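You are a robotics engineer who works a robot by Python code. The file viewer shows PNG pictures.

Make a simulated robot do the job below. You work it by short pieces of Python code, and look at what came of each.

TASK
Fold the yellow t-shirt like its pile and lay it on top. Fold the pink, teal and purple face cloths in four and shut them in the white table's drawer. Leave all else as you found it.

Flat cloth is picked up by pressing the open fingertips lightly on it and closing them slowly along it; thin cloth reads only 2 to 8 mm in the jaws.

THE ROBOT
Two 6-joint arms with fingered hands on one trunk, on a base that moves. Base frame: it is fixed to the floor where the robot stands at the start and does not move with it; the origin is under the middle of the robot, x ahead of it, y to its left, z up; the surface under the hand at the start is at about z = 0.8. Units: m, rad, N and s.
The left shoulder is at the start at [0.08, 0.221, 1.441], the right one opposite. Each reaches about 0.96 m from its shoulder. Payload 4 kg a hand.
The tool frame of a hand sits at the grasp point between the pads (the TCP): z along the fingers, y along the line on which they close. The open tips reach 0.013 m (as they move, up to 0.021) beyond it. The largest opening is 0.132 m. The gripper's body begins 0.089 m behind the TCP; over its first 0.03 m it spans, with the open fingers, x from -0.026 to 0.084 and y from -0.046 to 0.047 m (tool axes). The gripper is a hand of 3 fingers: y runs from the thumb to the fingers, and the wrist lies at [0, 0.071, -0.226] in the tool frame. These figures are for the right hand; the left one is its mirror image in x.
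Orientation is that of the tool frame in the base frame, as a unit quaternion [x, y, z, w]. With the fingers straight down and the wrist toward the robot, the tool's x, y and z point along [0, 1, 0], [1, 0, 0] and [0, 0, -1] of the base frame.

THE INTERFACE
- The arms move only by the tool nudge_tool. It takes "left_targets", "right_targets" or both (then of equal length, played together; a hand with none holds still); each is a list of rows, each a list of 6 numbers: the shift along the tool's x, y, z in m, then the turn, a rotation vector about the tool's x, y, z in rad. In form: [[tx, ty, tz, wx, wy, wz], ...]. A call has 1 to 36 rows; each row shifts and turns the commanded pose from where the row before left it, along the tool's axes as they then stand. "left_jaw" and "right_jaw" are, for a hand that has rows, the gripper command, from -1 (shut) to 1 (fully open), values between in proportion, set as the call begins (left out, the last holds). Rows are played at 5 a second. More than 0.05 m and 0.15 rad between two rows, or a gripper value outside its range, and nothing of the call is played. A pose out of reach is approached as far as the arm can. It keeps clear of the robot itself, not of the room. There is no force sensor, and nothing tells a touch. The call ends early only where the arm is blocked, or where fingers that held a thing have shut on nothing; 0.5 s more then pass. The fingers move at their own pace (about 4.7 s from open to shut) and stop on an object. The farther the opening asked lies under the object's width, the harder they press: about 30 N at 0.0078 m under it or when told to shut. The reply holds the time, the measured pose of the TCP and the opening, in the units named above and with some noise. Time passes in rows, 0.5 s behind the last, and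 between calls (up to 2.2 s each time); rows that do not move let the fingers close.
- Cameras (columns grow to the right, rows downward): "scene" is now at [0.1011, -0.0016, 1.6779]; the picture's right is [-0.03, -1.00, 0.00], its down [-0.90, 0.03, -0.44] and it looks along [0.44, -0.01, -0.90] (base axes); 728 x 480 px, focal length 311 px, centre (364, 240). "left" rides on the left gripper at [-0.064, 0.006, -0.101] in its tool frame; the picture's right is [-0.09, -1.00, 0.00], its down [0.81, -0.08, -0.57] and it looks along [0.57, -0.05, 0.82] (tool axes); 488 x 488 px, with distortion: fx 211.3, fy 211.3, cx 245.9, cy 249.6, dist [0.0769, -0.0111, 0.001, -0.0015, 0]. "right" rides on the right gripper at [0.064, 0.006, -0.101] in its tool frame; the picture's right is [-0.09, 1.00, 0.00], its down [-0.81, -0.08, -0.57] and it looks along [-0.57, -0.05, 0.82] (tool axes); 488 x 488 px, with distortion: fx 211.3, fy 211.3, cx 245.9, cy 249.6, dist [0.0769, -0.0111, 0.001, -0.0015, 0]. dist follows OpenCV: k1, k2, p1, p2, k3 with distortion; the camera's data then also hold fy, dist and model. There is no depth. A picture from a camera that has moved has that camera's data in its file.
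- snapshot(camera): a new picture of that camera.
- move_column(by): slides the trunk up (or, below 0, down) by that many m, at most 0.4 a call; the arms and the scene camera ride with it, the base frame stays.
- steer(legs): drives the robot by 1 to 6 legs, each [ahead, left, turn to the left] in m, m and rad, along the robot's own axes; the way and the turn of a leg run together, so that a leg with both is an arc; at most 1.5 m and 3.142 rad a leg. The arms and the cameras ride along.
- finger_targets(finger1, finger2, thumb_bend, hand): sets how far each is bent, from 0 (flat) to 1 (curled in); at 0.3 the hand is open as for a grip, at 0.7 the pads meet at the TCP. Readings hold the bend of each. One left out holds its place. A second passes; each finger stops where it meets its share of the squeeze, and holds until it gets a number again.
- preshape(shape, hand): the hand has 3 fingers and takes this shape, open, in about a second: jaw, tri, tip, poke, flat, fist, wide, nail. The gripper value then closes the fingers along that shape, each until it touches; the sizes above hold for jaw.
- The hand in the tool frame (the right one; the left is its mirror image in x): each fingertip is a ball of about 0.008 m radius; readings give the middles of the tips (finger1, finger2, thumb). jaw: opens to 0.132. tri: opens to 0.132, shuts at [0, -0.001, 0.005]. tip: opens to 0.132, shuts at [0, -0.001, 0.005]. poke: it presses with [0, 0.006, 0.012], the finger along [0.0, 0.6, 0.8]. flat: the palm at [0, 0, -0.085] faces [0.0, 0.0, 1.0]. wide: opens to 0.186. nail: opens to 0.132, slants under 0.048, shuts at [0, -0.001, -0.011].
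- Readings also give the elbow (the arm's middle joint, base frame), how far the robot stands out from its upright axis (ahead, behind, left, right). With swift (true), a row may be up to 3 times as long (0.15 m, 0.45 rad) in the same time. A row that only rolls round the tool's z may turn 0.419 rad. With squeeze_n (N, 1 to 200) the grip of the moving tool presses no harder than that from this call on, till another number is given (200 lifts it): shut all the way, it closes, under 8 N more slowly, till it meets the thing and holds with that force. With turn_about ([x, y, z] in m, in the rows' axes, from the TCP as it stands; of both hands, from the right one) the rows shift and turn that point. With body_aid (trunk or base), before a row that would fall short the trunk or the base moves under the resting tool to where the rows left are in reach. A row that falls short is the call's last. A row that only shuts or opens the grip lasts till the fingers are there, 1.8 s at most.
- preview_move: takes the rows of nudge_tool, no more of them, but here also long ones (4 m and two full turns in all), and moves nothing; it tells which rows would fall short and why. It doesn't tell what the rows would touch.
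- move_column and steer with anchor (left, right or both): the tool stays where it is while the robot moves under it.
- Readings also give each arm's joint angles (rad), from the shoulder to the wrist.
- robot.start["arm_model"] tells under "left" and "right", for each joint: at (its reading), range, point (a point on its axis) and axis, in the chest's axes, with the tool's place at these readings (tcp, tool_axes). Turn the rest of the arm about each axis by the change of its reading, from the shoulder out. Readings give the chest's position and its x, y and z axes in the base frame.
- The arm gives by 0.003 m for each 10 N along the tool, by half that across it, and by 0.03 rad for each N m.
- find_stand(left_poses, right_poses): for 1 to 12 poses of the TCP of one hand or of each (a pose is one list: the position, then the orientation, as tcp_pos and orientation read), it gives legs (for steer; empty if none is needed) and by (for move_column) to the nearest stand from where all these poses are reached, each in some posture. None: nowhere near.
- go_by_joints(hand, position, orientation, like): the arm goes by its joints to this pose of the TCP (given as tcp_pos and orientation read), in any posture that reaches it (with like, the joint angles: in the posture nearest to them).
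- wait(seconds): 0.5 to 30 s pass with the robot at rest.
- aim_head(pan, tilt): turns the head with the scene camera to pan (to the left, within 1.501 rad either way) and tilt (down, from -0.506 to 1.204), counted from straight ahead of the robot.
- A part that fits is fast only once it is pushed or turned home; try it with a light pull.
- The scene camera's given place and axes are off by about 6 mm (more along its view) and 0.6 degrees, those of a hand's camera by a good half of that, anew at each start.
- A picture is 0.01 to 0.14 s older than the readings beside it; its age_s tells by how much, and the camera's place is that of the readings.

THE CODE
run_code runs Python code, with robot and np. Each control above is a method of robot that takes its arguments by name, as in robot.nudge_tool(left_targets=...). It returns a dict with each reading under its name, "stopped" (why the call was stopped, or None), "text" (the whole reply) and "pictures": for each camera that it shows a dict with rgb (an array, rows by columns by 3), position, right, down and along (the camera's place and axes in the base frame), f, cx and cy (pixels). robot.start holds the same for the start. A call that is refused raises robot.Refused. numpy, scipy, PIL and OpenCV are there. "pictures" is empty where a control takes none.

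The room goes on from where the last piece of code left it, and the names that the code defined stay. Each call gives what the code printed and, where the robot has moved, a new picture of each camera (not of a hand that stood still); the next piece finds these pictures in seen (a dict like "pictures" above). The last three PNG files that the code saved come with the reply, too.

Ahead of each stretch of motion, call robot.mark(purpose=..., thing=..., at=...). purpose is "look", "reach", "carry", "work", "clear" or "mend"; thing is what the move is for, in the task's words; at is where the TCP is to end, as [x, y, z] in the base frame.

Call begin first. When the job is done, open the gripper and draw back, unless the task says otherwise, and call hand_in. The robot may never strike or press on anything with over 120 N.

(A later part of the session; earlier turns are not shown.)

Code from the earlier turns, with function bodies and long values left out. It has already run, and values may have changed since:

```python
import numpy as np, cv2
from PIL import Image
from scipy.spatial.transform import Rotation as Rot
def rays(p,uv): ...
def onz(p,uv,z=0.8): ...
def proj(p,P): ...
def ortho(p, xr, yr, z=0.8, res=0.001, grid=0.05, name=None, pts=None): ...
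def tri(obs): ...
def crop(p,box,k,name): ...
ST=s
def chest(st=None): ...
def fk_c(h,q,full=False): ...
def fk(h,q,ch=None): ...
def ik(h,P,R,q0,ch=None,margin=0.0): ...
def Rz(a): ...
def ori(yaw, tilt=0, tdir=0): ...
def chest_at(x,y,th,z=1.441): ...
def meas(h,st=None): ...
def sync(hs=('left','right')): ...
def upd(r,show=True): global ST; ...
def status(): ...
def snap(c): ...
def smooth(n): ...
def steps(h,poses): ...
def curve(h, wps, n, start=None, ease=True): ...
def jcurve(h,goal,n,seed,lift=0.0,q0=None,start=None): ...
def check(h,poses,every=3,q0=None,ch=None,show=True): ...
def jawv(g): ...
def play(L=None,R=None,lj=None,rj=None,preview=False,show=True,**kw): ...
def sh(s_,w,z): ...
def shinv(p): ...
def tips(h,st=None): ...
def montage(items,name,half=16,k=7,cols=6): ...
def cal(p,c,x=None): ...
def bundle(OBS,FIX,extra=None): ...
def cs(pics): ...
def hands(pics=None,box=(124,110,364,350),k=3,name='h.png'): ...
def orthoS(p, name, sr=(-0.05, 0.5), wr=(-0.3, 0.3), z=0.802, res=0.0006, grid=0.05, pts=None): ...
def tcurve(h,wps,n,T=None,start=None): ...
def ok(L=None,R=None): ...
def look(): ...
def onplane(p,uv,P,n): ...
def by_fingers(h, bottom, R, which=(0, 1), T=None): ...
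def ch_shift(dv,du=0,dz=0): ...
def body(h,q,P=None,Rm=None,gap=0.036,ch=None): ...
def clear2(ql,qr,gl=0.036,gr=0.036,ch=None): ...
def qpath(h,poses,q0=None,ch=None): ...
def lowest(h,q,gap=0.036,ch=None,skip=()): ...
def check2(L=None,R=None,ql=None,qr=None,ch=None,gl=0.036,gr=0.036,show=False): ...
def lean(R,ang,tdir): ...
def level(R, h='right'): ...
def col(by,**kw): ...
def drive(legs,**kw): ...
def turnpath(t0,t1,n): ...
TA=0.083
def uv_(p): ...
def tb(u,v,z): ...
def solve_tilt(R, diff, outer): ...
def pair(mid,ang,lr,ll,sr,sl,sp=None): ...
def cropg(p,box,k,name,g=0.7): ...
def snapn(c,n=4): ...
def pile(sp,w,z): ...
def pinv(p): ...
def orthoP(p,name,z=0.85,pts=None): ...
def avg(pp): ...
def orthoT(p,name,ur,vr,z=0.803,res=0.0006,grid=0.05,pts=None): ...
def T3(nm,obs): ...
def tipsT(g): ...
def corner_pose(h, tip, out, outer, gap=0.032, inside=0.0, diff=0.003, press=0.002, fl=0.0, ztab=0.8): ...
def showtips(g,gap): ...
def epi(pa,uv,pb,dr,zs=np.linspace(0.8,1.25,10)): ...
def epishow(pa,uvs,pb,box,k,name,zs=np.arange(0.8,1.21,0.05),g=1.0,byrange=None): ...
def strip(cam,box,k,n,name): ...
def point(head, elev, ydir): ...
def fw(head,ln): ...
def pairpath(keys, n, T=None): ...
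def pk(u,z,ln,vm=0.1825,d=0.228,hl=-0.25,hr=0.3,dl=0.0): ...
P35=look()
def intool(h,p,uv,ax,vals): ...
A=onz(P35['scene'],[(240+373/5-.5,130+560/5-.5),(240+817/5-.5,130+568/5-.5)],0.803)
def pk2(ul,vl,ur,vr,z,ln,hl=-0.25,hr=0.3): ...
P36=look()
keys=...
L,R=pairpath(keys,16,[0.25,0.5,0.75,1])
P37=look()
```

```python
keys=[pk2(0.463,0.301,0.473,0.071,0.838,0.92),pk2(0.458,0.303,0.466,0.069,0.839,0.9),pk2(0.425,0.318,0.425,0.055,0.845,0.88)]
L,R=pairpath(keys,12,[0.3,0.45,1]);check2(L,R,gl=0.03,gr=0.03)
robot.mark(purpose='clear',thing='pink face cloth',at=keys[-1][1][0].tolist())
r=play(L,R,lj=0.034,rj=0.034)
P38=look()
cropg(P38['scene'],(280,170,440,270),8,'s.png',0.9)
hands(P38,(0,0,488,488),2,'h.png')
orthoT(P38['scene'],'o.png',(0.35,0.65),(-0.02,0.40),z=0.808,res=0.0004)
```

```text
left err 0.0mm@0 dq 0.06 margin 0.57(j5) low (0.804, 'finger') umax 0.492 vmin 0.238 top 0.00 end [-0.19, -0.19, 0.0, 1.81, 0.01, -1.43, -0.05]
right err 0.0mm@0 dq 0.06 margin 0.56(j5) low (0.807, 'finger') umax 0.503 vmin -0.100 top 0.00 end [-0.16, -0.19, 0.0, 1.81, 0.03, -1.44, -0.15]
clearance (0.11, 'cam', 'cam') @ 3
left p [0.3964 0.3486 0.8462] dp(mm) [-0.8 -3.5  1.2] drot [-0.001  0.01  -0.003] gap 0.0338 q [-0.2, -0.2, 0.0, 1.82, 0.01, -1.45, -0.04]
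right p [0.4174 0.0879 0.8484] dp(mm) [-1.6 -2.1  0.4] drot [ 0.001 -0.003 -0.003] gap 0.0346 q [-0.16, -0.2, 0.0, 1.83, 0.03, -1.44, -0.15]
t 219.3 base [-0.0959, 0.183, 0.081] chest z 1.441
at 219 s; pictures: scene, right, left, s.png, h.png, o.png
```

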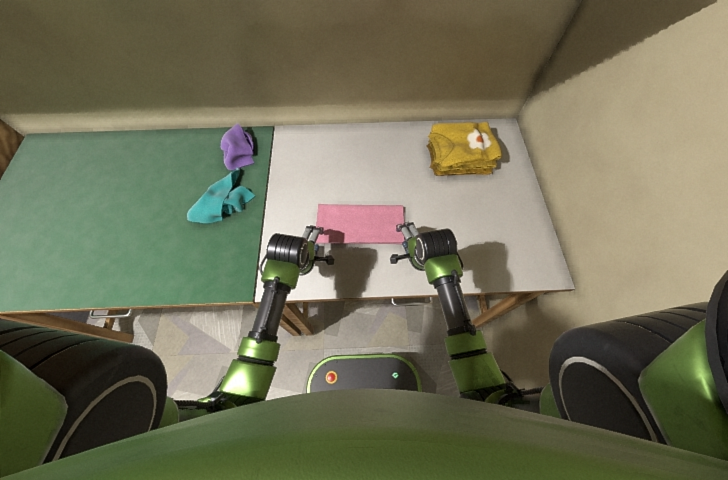

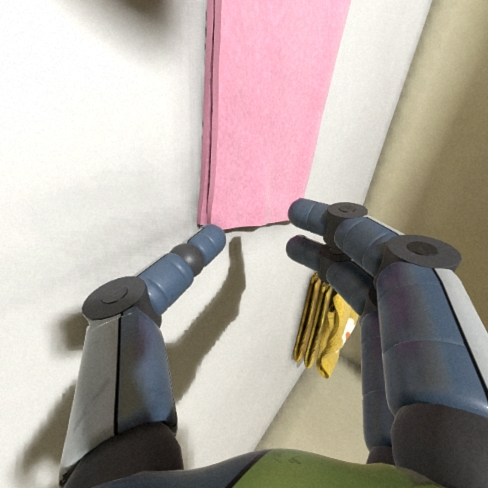

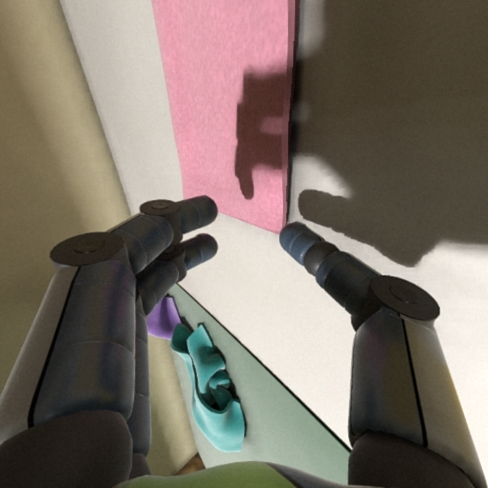

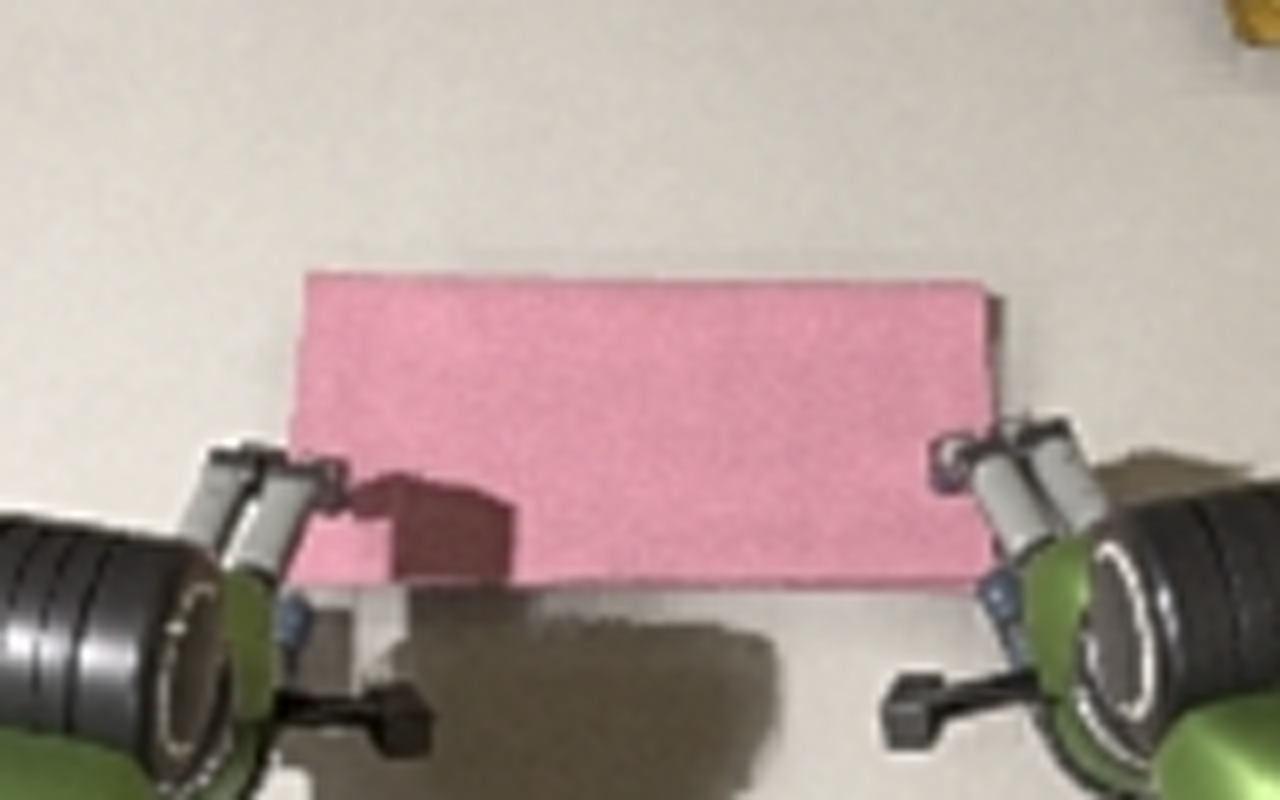

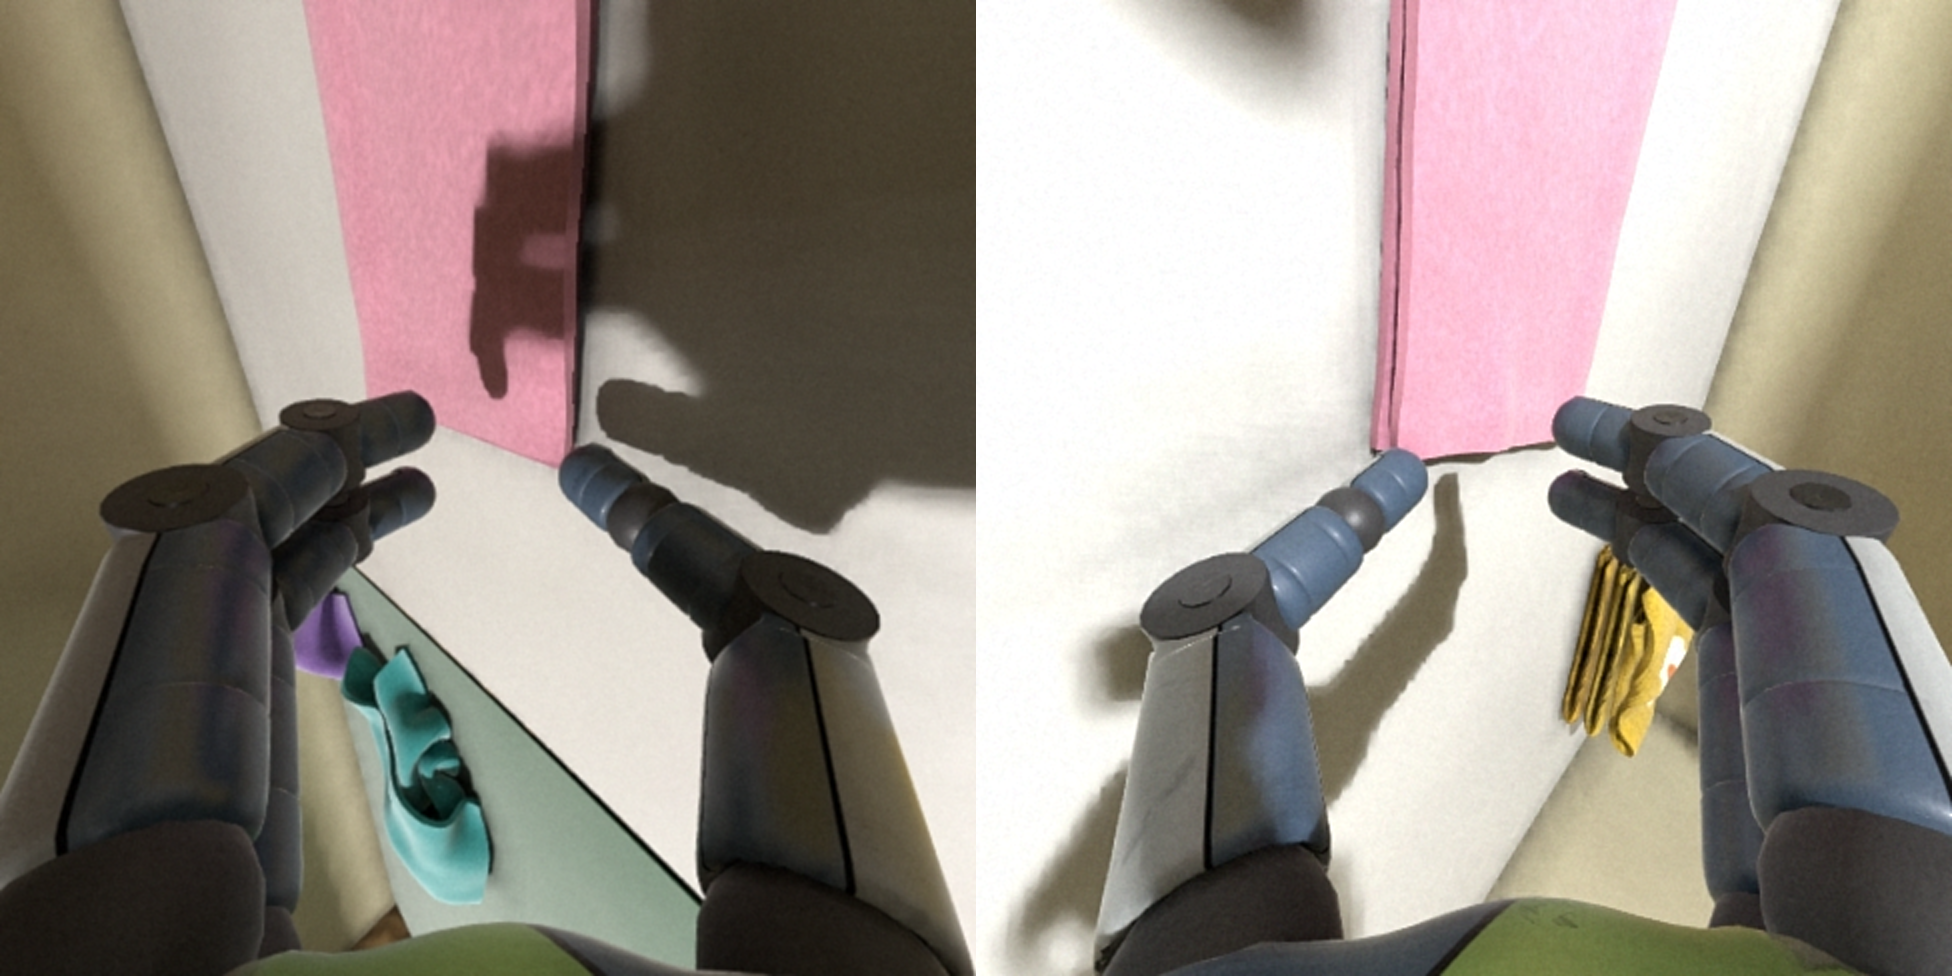

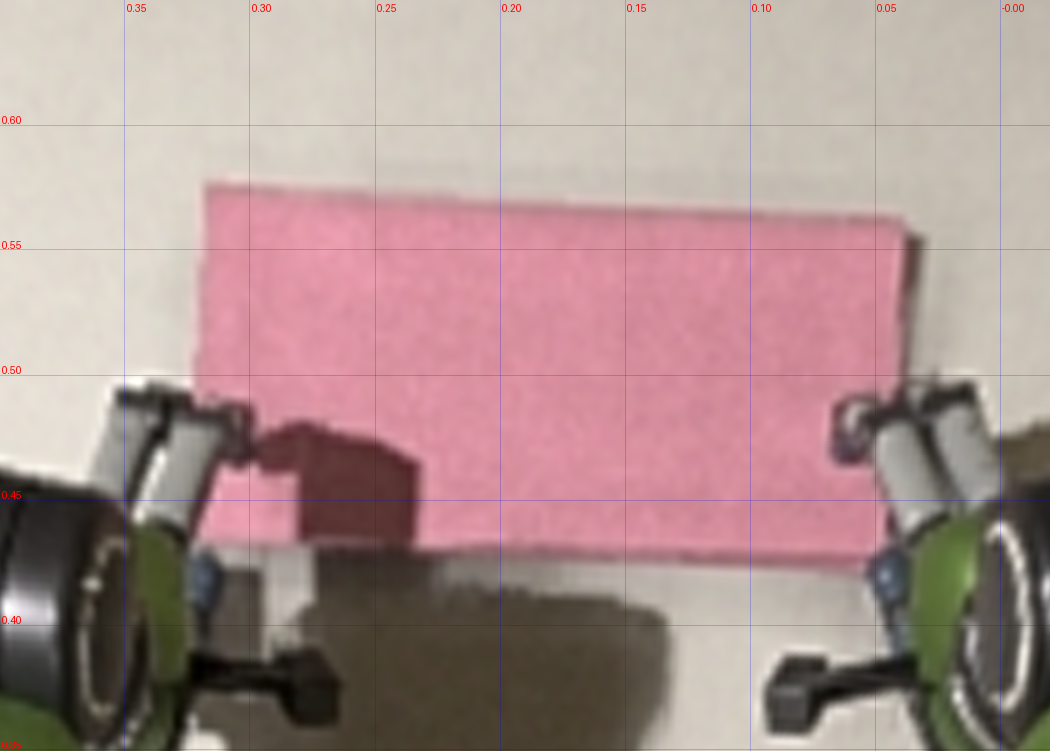

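```python
sync()
G=corner_pose('right',(0.507,0.3235),np.pi/2-0.06,'thumb',gap=0.032,inside=-0.008,diff=0.006,press=0.002)
showtips(G,0.032)
for sd in ([0.4,0.3,0,1.5,0,-1.7,1.5],[0.4,0.3,0,1.5,0,-1.7,-1.5]):
    q,e=ik('right',G[0],G[1],sd);print(np.round(q,2),e)
qG=q
for ln in (0.5,0.7,0.9):
    for fl in (0,0.2):
        E_=(tb(0.495,0.08,0.845),lean(lean(ori(TA-np.pi/2-0.05),ln,TA+np.pi/2-0.05),fl,TA))
        for sd in ([0.0,0.3,0,1.5,0,-1.7,1.5],[0.0,0.3,0,1.5,0,-1.7,-1.5]):
            q,e=ik('right',E_[0],E_[1],sd);print(ln,fl,np.round(q,2),round(e,4))
W=(tb(0.40,0.50,0.99),point(-0.8,-0.35,[1,0.5,0.3]))
for sd in ([0,0,0,1.6,1.2,-1.6,0],ST['left_joint angles']):
    q,e=ik('left',W[0],W[1],sd);print('L',np.round(q,2),round(e,4))
orthoT(P38['scene'],'o.png',(0.45,0.95),(0.45,0.85),z=0.81,res=0.0005)
```

```text
[[0.517, 0.282, 0.803], [0.493, 0.284, 0.803], [0.507, 0.331, 0.798]]
[-0.54  0.71  0.    0.55  0.56 -1.01  1.92] 1.1093074116825646e-09
[-0.54  0.71  0.    0.55  0.56 -1.01  1.92] 5.328967413036648e-10
0.5 0 [ 0.11  0.35  0.    1.05  1.19 -1.58  1.39] 0.0
0.5 0 [ 0.11  0.35  0.    1.05 -1.95  1.58 -1.75] 0.0
0.5 0.2 [ 0.12  0.25  0.    1.18  1.22 -1.53  1.23] 0.0
0.5 0.2 [ 0.12  0.25  0.    1.18  1.22 -1.53  1.23] 0.0
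0.7 0 [ 0.17  0.41  0.    0.84  1.37 -1.64  1.24] 0.0
0.7 0 [ 0.17  0.41  0.    0.84 -1.78  1.64 -1.9 ] 0.0
0.7 0.2 [ 0.18  0.33  0.    0.96  1.39 -1.63  1.08] 0.0
0.7 0.2 [ 0.18  0.33  0.    0.96  1.39 -1.63  1.08] 0.0
0.9 0 [ 0.21  0.57  0.    0.42  1.5  -1.73  0.99] 0.0
0.9 0 [ 0.21  0.57  0.    0.42 -1.64  1.73 -2.15] 0.0
0.9 0.2 [ 0.22  0.48  0.    0.58  1.51 -1.75  0.86] 0.0
0.9 0.2 [ 0.22  0.48  0.    0.58  1.51 -1.75  0.86] 0.0
L [ 0.67 -0.01  0.    1.68  1.05 -2.01 -0.28] 0.0693
L [ 0.67 -0.01  0.    1.68  1.05 -2.01 -0.28] 0.0693
at 219 s; pictures: o.png
```

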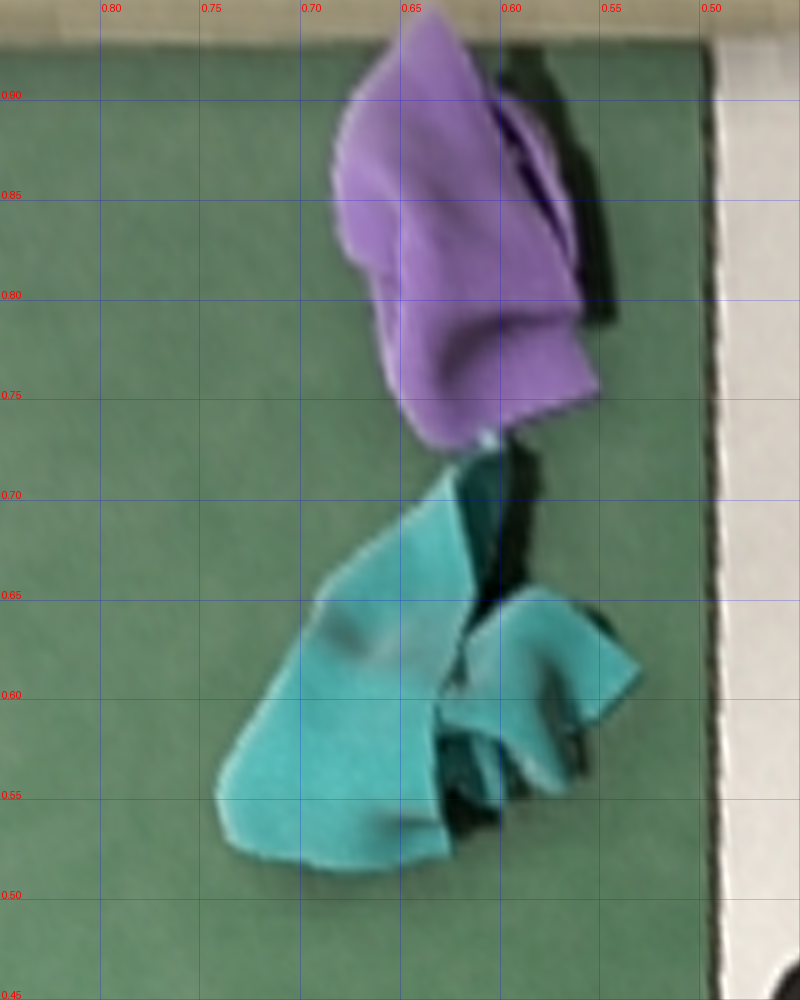

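```python
pre=(G[0]+[0,0,0.035],G[1])
R=jcurve('right',pre,17,qG,lift=0.035)
R=R[:-1]+curve('right',[pre,G],7,start=R[-2])
W=(tb(0.42,0.52,0.98),fw(-0.45,1.15))
L=curve('left',[(tb(0.41,0.37,0.89),fw(-0.3,0.95)),W],14)
check2(L,R,gl=0.034,gr=0.034)
if ok(L,R):
    robot.mark(purpose='reach',thing='pink face cloth',at=G[0].tolist())
    r=play(L,R,lj=0.045,rj=0.032)
    P39=look()
    cropg(P39['scene'],(260,150,440,270),7,'s.png',0.9)
    hands({'right':P39['right']},(94,90,394,390),4,'h.png')
    print([uv_(t) for t in tips('right')])
```

```text
left err 0.0mm@8 dq 0.10 margin 0.35(j5) low (0.818, 'tip') umax 0.453 vmin 0.255 top 0.00 end [0.62, -0.14, 0.0, 2.03, 0.39, -1.65, -0.98]
right err 0.0mm@14 dq 0.16 margin 0.52(j3) low (0.797, 'tip') umax 0.592 vmin -0.100 top 1.14 end [-0.54, 0.71, 0.0, 0.55, 0.56, -1.01, 1.92]
clearance (0.14, 'cam', 'cam') @ 0
every row is in reach
left fingertips at the last pose, as now bent (base frame): [[0.384, 0.537, 0.999], [0.392, 0.56, 0.999], [0.368, 0.556, 0.953]]
right fingertips at the last pose, as now bent (base frame): [[0.491, 0.323, 0.811], [0.467, 0.323, 0.811], [0.477, 0.375, 0.805]]
Traceback (most recent call last):
  File "code84", line 9, in <module>
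    r=play(L,R,lj=0.045,rj=0.032)
  File "code9", line 50, in play
    assert preview or (mx<=0.05*k and mr<=0.15*k),(h,mx,mr)
           ^^^^^^^^^^^^^^^^^^^^^^^^^^^^^^^^^^^^^^
AssertionError: ('right', np.float64(0.027967722052246832), np.float64(0.1534717708793931))
at 219 s; pictures: scene
```

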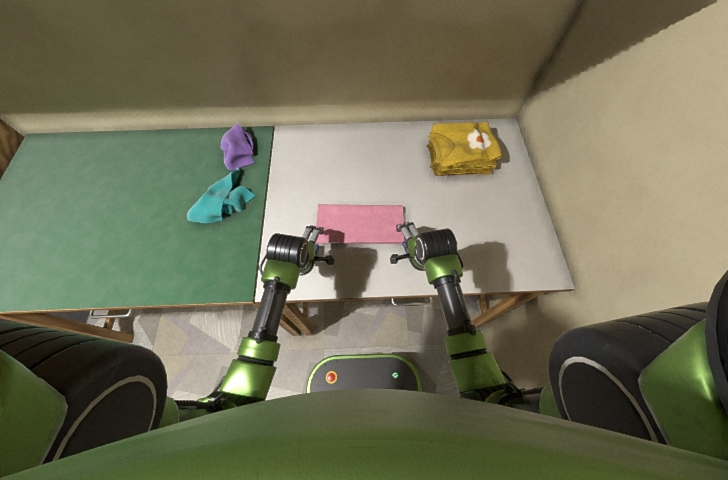

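```python
R=jcurve('right',pre,19,qG,lift=0.035)
R=R[:-1]+curve('right',[pre,G],6,start=R[-2])
robot.mark(purpose='reach',thing='pink face cloth',at=G[0].tolist())
r=play(L,R,lj=0.045,rj=0.032)
P39=look()
cropg(P39['scene'],(260,150,440,270),7,'s.png',0.9)
hands({'right':P39['right']},(94,90,394,390),4,'h.png')
print([uv_(t) for t in tips('right')])
```

```text
left p [0.3739 0.5529 0.9786] dp(mm) [-1.5 -0.1 -1.4] drot [-0.008 -0.005  0.002] gap 0.0446 q [0.63, -0.15, 0.0, 2.04, 0.4, -1.65, -0.99]
right p [0.4785 0.3512 0.8172] dp(mm) [-0.3  3.   3.9] drot [0.004 0.006 0.007] gap 0.0306 q [-0.54, 0.69, 0.0, 0.62, 0.55, -1.04, 1.94]
t 225.5 base [-0.096, 0.183, 0.081] chest z 1.441
[array([0.517, 0.285, 0.815]), array([0.492, 0.287, 0.815]), array([0.507, 0.334, 0.81 ])]
at 226 s; pictures: scene, right, left, s.png, h.png
```

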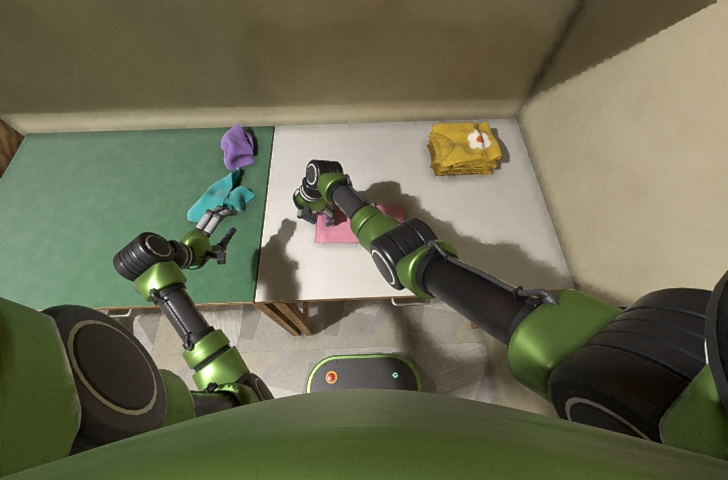

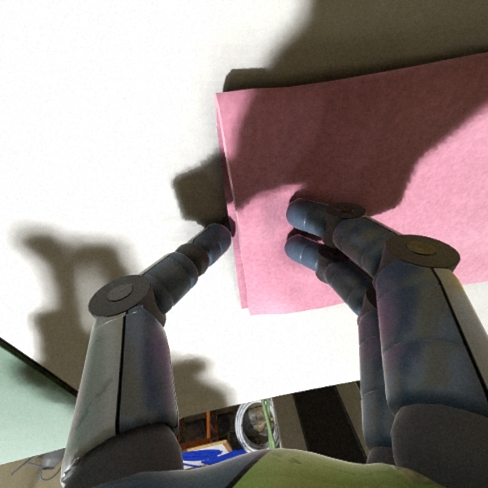

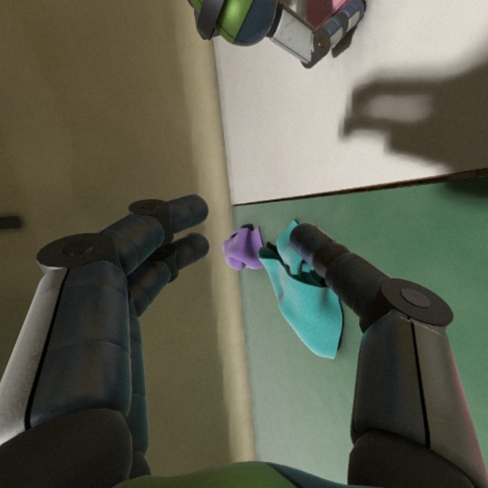

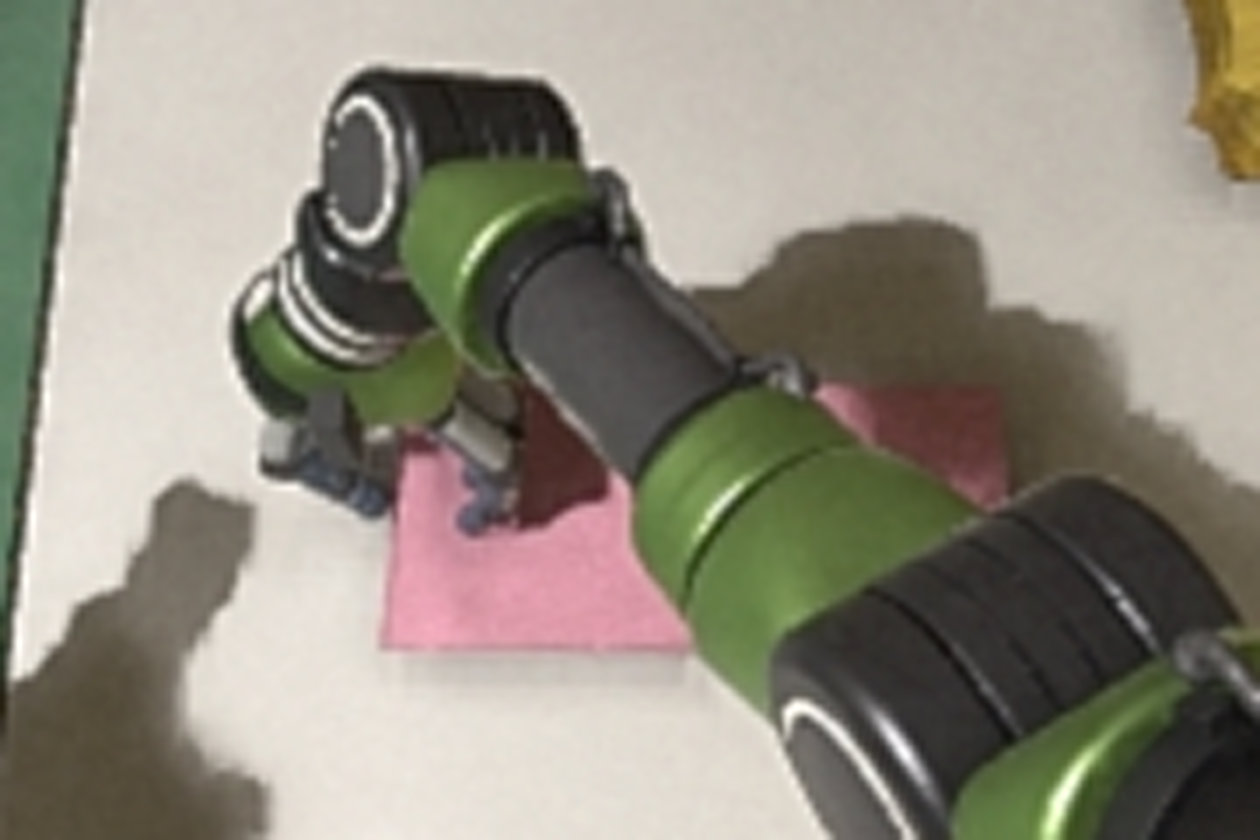

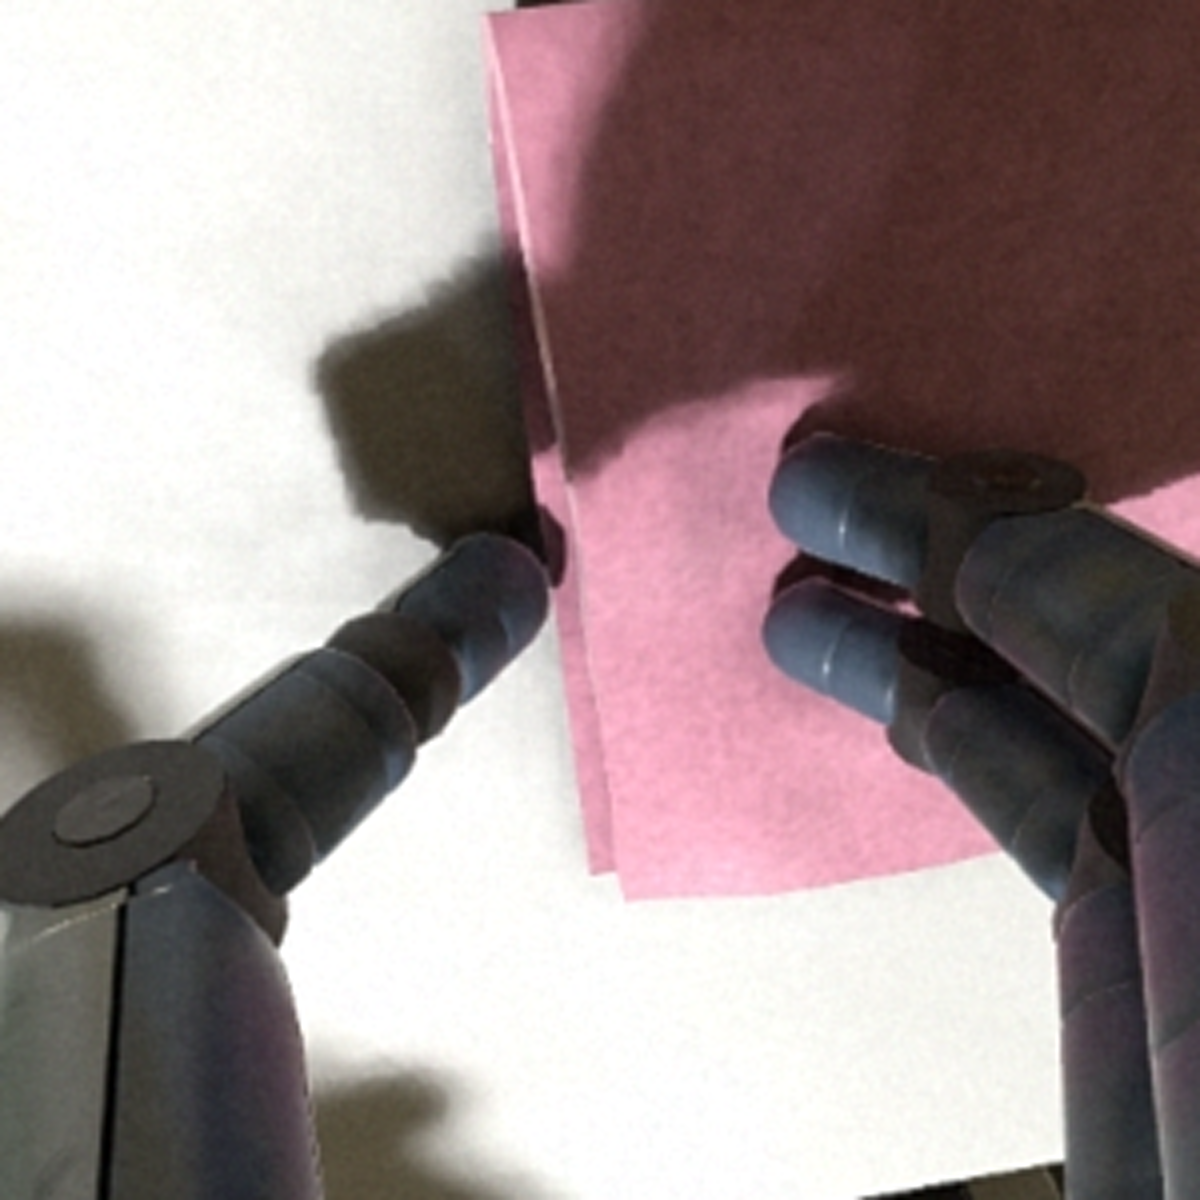

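```python
def scoop(h,G,gap0,diff,outer,gend=0.007,rate=0.0052,still=1.0):
    # close with the inner tips standing still, the outer ones sliding on the table
    inner=(0,1) if outer=='thumb' else (2,);out=(2,) if outer=='thumb' else (0,1)
    t0=np.array(tipsT(gap0))@G[1].T+G[0];pin=t0[list(inner)].mean(0);zo=t0[list(out),2].min();rows=[]
    for g in np.r_[np.arange(gap0-rate,gend,-rate),gend]:
        T=np.array(tipsT(g))
        f=lambda a:(lambda z:abs(z[list(inner)].min()-z[list(out)].min()-diff))((T@(G[1]@Rot.from_rotvec([a,0,0]).as_matrix()).T)[:,2])
        Rk=G[1]@Rot.from_rotvec([min(np.linspace(-0.5,0.5,501),key=f),0,0]).as_matrix();t=T@Rk.T
        p=pin-t[list(inner)].mean(0);p=G[0]+still*(p-G[0]);p[2]=zo-t[list(out),2].min();rows.append((p,Rk))
    return rows
R=scoop('right',G,0.032,0.007,'thumb');R=R+[R[-1]]*3
print([(uv_(p).tolist(),round(Rot.from_matrix(Rk@G[1].T).magnitude(),2)) for p,Rk in R])
robot.mark(purpose='reach',thing='pink face cloth',at=R[-1][0].tolist())
r=play(None,R,rj=0)
Pa=snap('right')
up=(R[-1][0]+tb(0,-0.012,0.04),R[-1][1])
robot.mark(purpose='work',thing='pink face cloth',at=up[0].tolist())
r=play(None,curve('right',[up],5))
P40=look()
cropg(P40['scene'],(260,150,440,270),7,'s.png',0.9)
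Image.fromarray(np.hstack([cv2.resize(np.ascontiguousarray(p['rgb'][90:390,94:394]),None,fx=3,fy=3,interpolation=cv2.INTER_CUBIC) for p in (Pa,P40['right'])])).save('h.png')
```

```text
[([0.506, 0.305, 0.814], 0.05), ([0.506, 0.302, 0.814], 0.08), ([0.506, 0.3, 0.814], 0.11), ([0.505, 0.297, 0.814], 0.15), ([0.505, 0.295, 0.814], 0.21), ([0.505, 0.295, 0.814], 0.21), ([0.505, 0.295, 0.814], 0.21), ([0.505, 0.295, 0.814], 0.21)]
left p [0.3745 0.5528 0.9785] dp(mm) [-0.9 -0.2 -1.5] drot [-0.006 -0.005  0.003] gap 0.0446 q [0.63, -0.16, 0.0, 2.04, 0.4, -1.65, -0.99]
right p [0.4805 0.3383 0.816 ] dp(mm) [1.4 2.1 2.1] drot [0.01  0.003 0.005] gap 0.0079 q [-0.59, 0.92, 0.0, 0.18, 0.38, -0.91, 2.0]
t 227.7 base [-0.0959, 0.1829, 0.081] chest z 1.4416
left p [0.3747 0.5534 0.9784] dp(mm) [-0.7  0.4 -1.6] drot [-0.008 -0.005  0.002] gap 0.0446 q [0.63, -0.16, 0.0, 2.04, 0.4, -1.65, -0.99]
right p [0.4795 0.3248 0.8533] dp(mm) [-0.6  0.5 -0.6] drot [0.008 0.005 0.005] gap 0.0076 q [-0.57, 0.68, 0.0, 0.76, 0.32, -1.24, 2.12]
t 229.6 base [-0.0959, 0.183, 0.081] chest z 1.4413
at 230 s; pictures: scene, right, s.png, h.png
```

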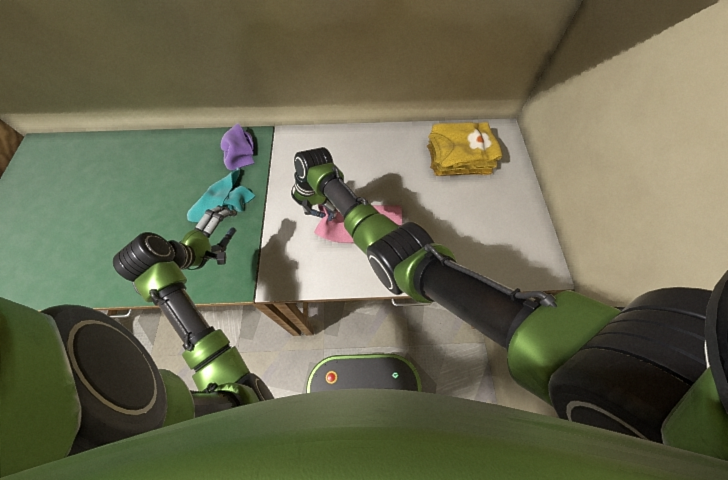

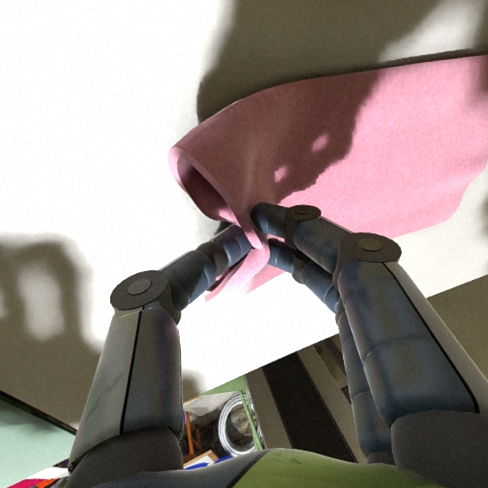

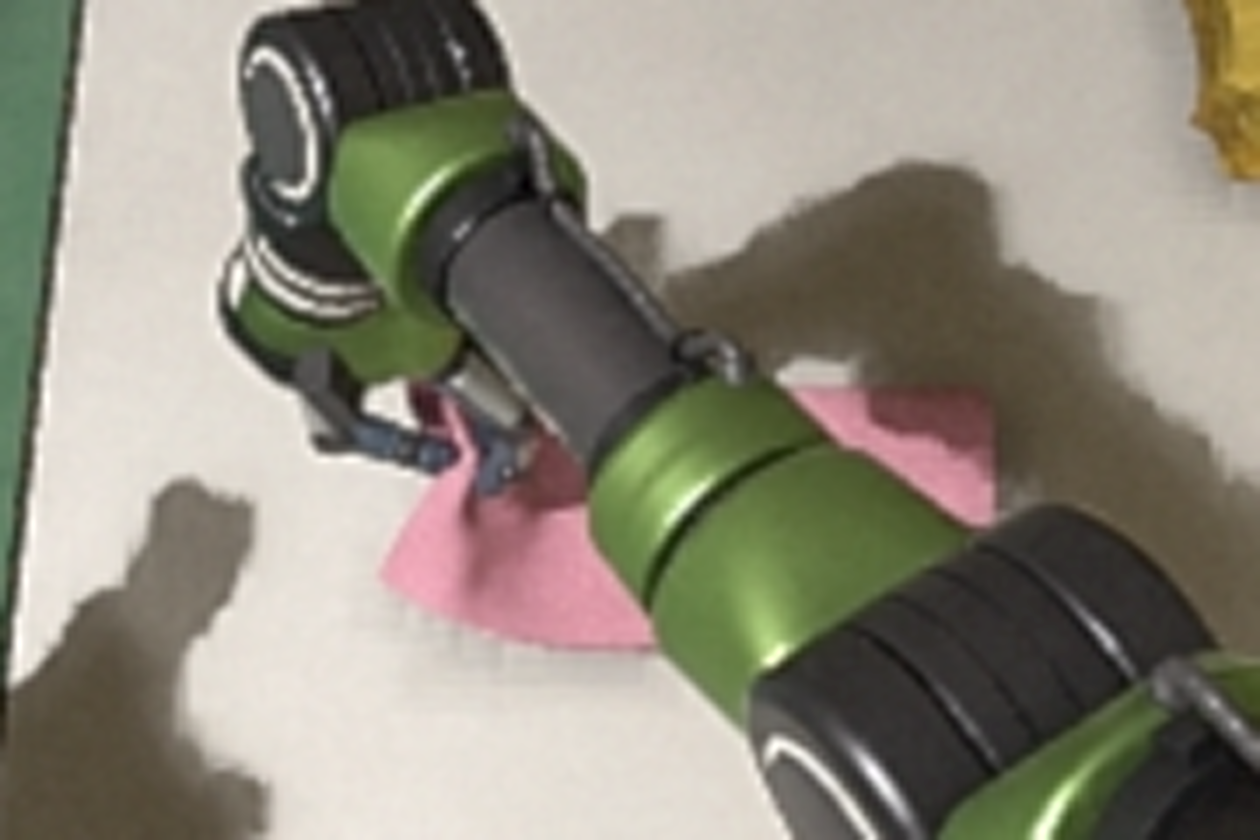

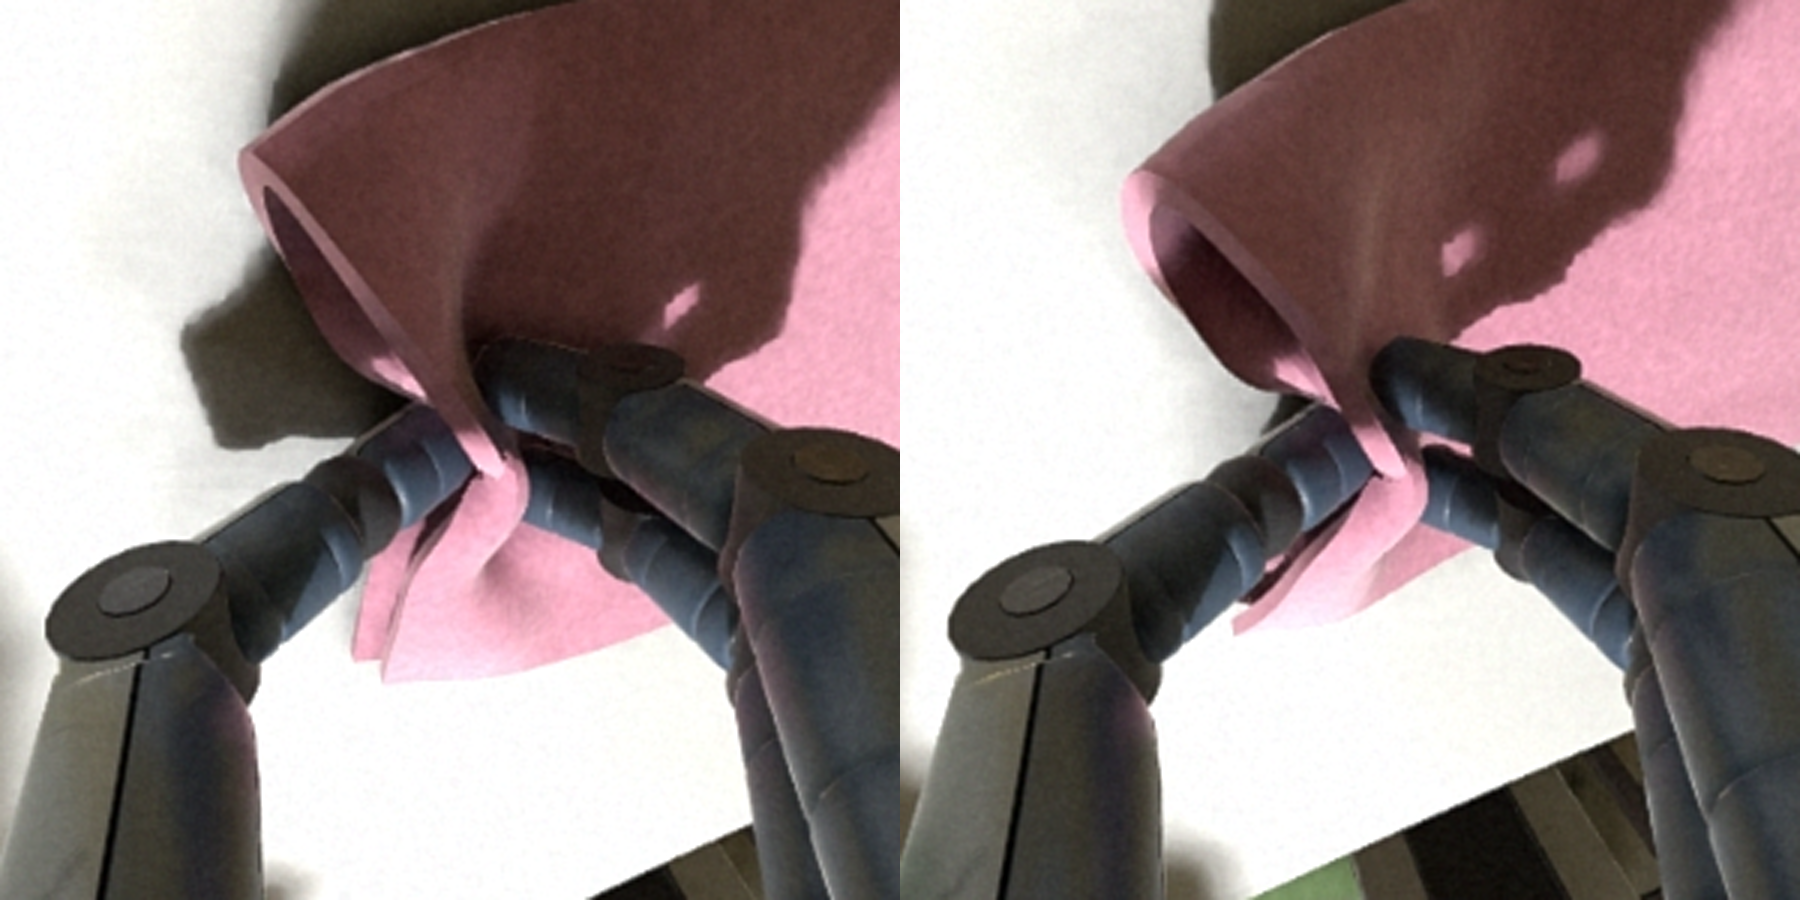

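```python
def pg(ln,yaw=-0.06): return lean(ori(TA-np.pi/2+yaw),ln,TA+np.pi/2+yaw)
keys=[(tb(0.503,0.245,0.888),pg(-0.1)),(tb(0.50,0.19,0.905),pg(0.25)),(tb(0.497,0.135,0.89),pg(0.55)),(tb(0.495,0.095,0.858),pg(0.72))]
R=curve('right',keys,16);check2(None,R,gr=0.008)
if ok(None,R):
    robot.mark(purpose='work',thing='pink face cloth',at=keys[-1][0].tolist())
    r=play(None,R)
    P41=look()
    cropg(P41['scene'],(300,160,450,260),8,'s.png',0.9)
    hands({'right':P41['right']},(0,0,488,488),2,'h.png')
    orthoT(P41['scene'],'o.png',(0.38,0.62),(-0.02,0.28),z=0.81,res=0.0004)
```

```text
right err 0.0mm@8 dq 0.14 margin 0.38(j5) low (0.838, 'tip') umax 0.592 vmin -0.164 top 1.17 end [0.15, 0.38, 0.0, 0.93, 1.4, -1.62, 1.29]
clearance (0.159, 'tip', 'flange') @ 0
every row is in reach
right fingertips at the last pose, as now bent (base frame): [[0.497, 0.136, 0.849], [0.473, 0.131, 0.847], [0.485, 0.145, 0.862]]
left p [0.3747 0.5525 0.9785] dp(mm) [-0.7 -0.5 -1.5] drot [-0.007 -0.004  0.002] gap 0.0446 q [0.63, -0.15, 0.0, 2.04, 0.4, -1.65, -0.99]
right p [0.4847 0.1352 0.8559] dp(mm) [-0.7 -0.5 -2.1] drot [0.008 0.007 0.003] gap 0.0072 q [0.15, 0.37, 0.0, 0.94, 1.4, -1.63, 1.3]
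t 233.6 base [-0.0959, 0.183, 0.081] chest z 1.4413
at 234 s; pictures: scene, right, s.png, h.png, o.png
```

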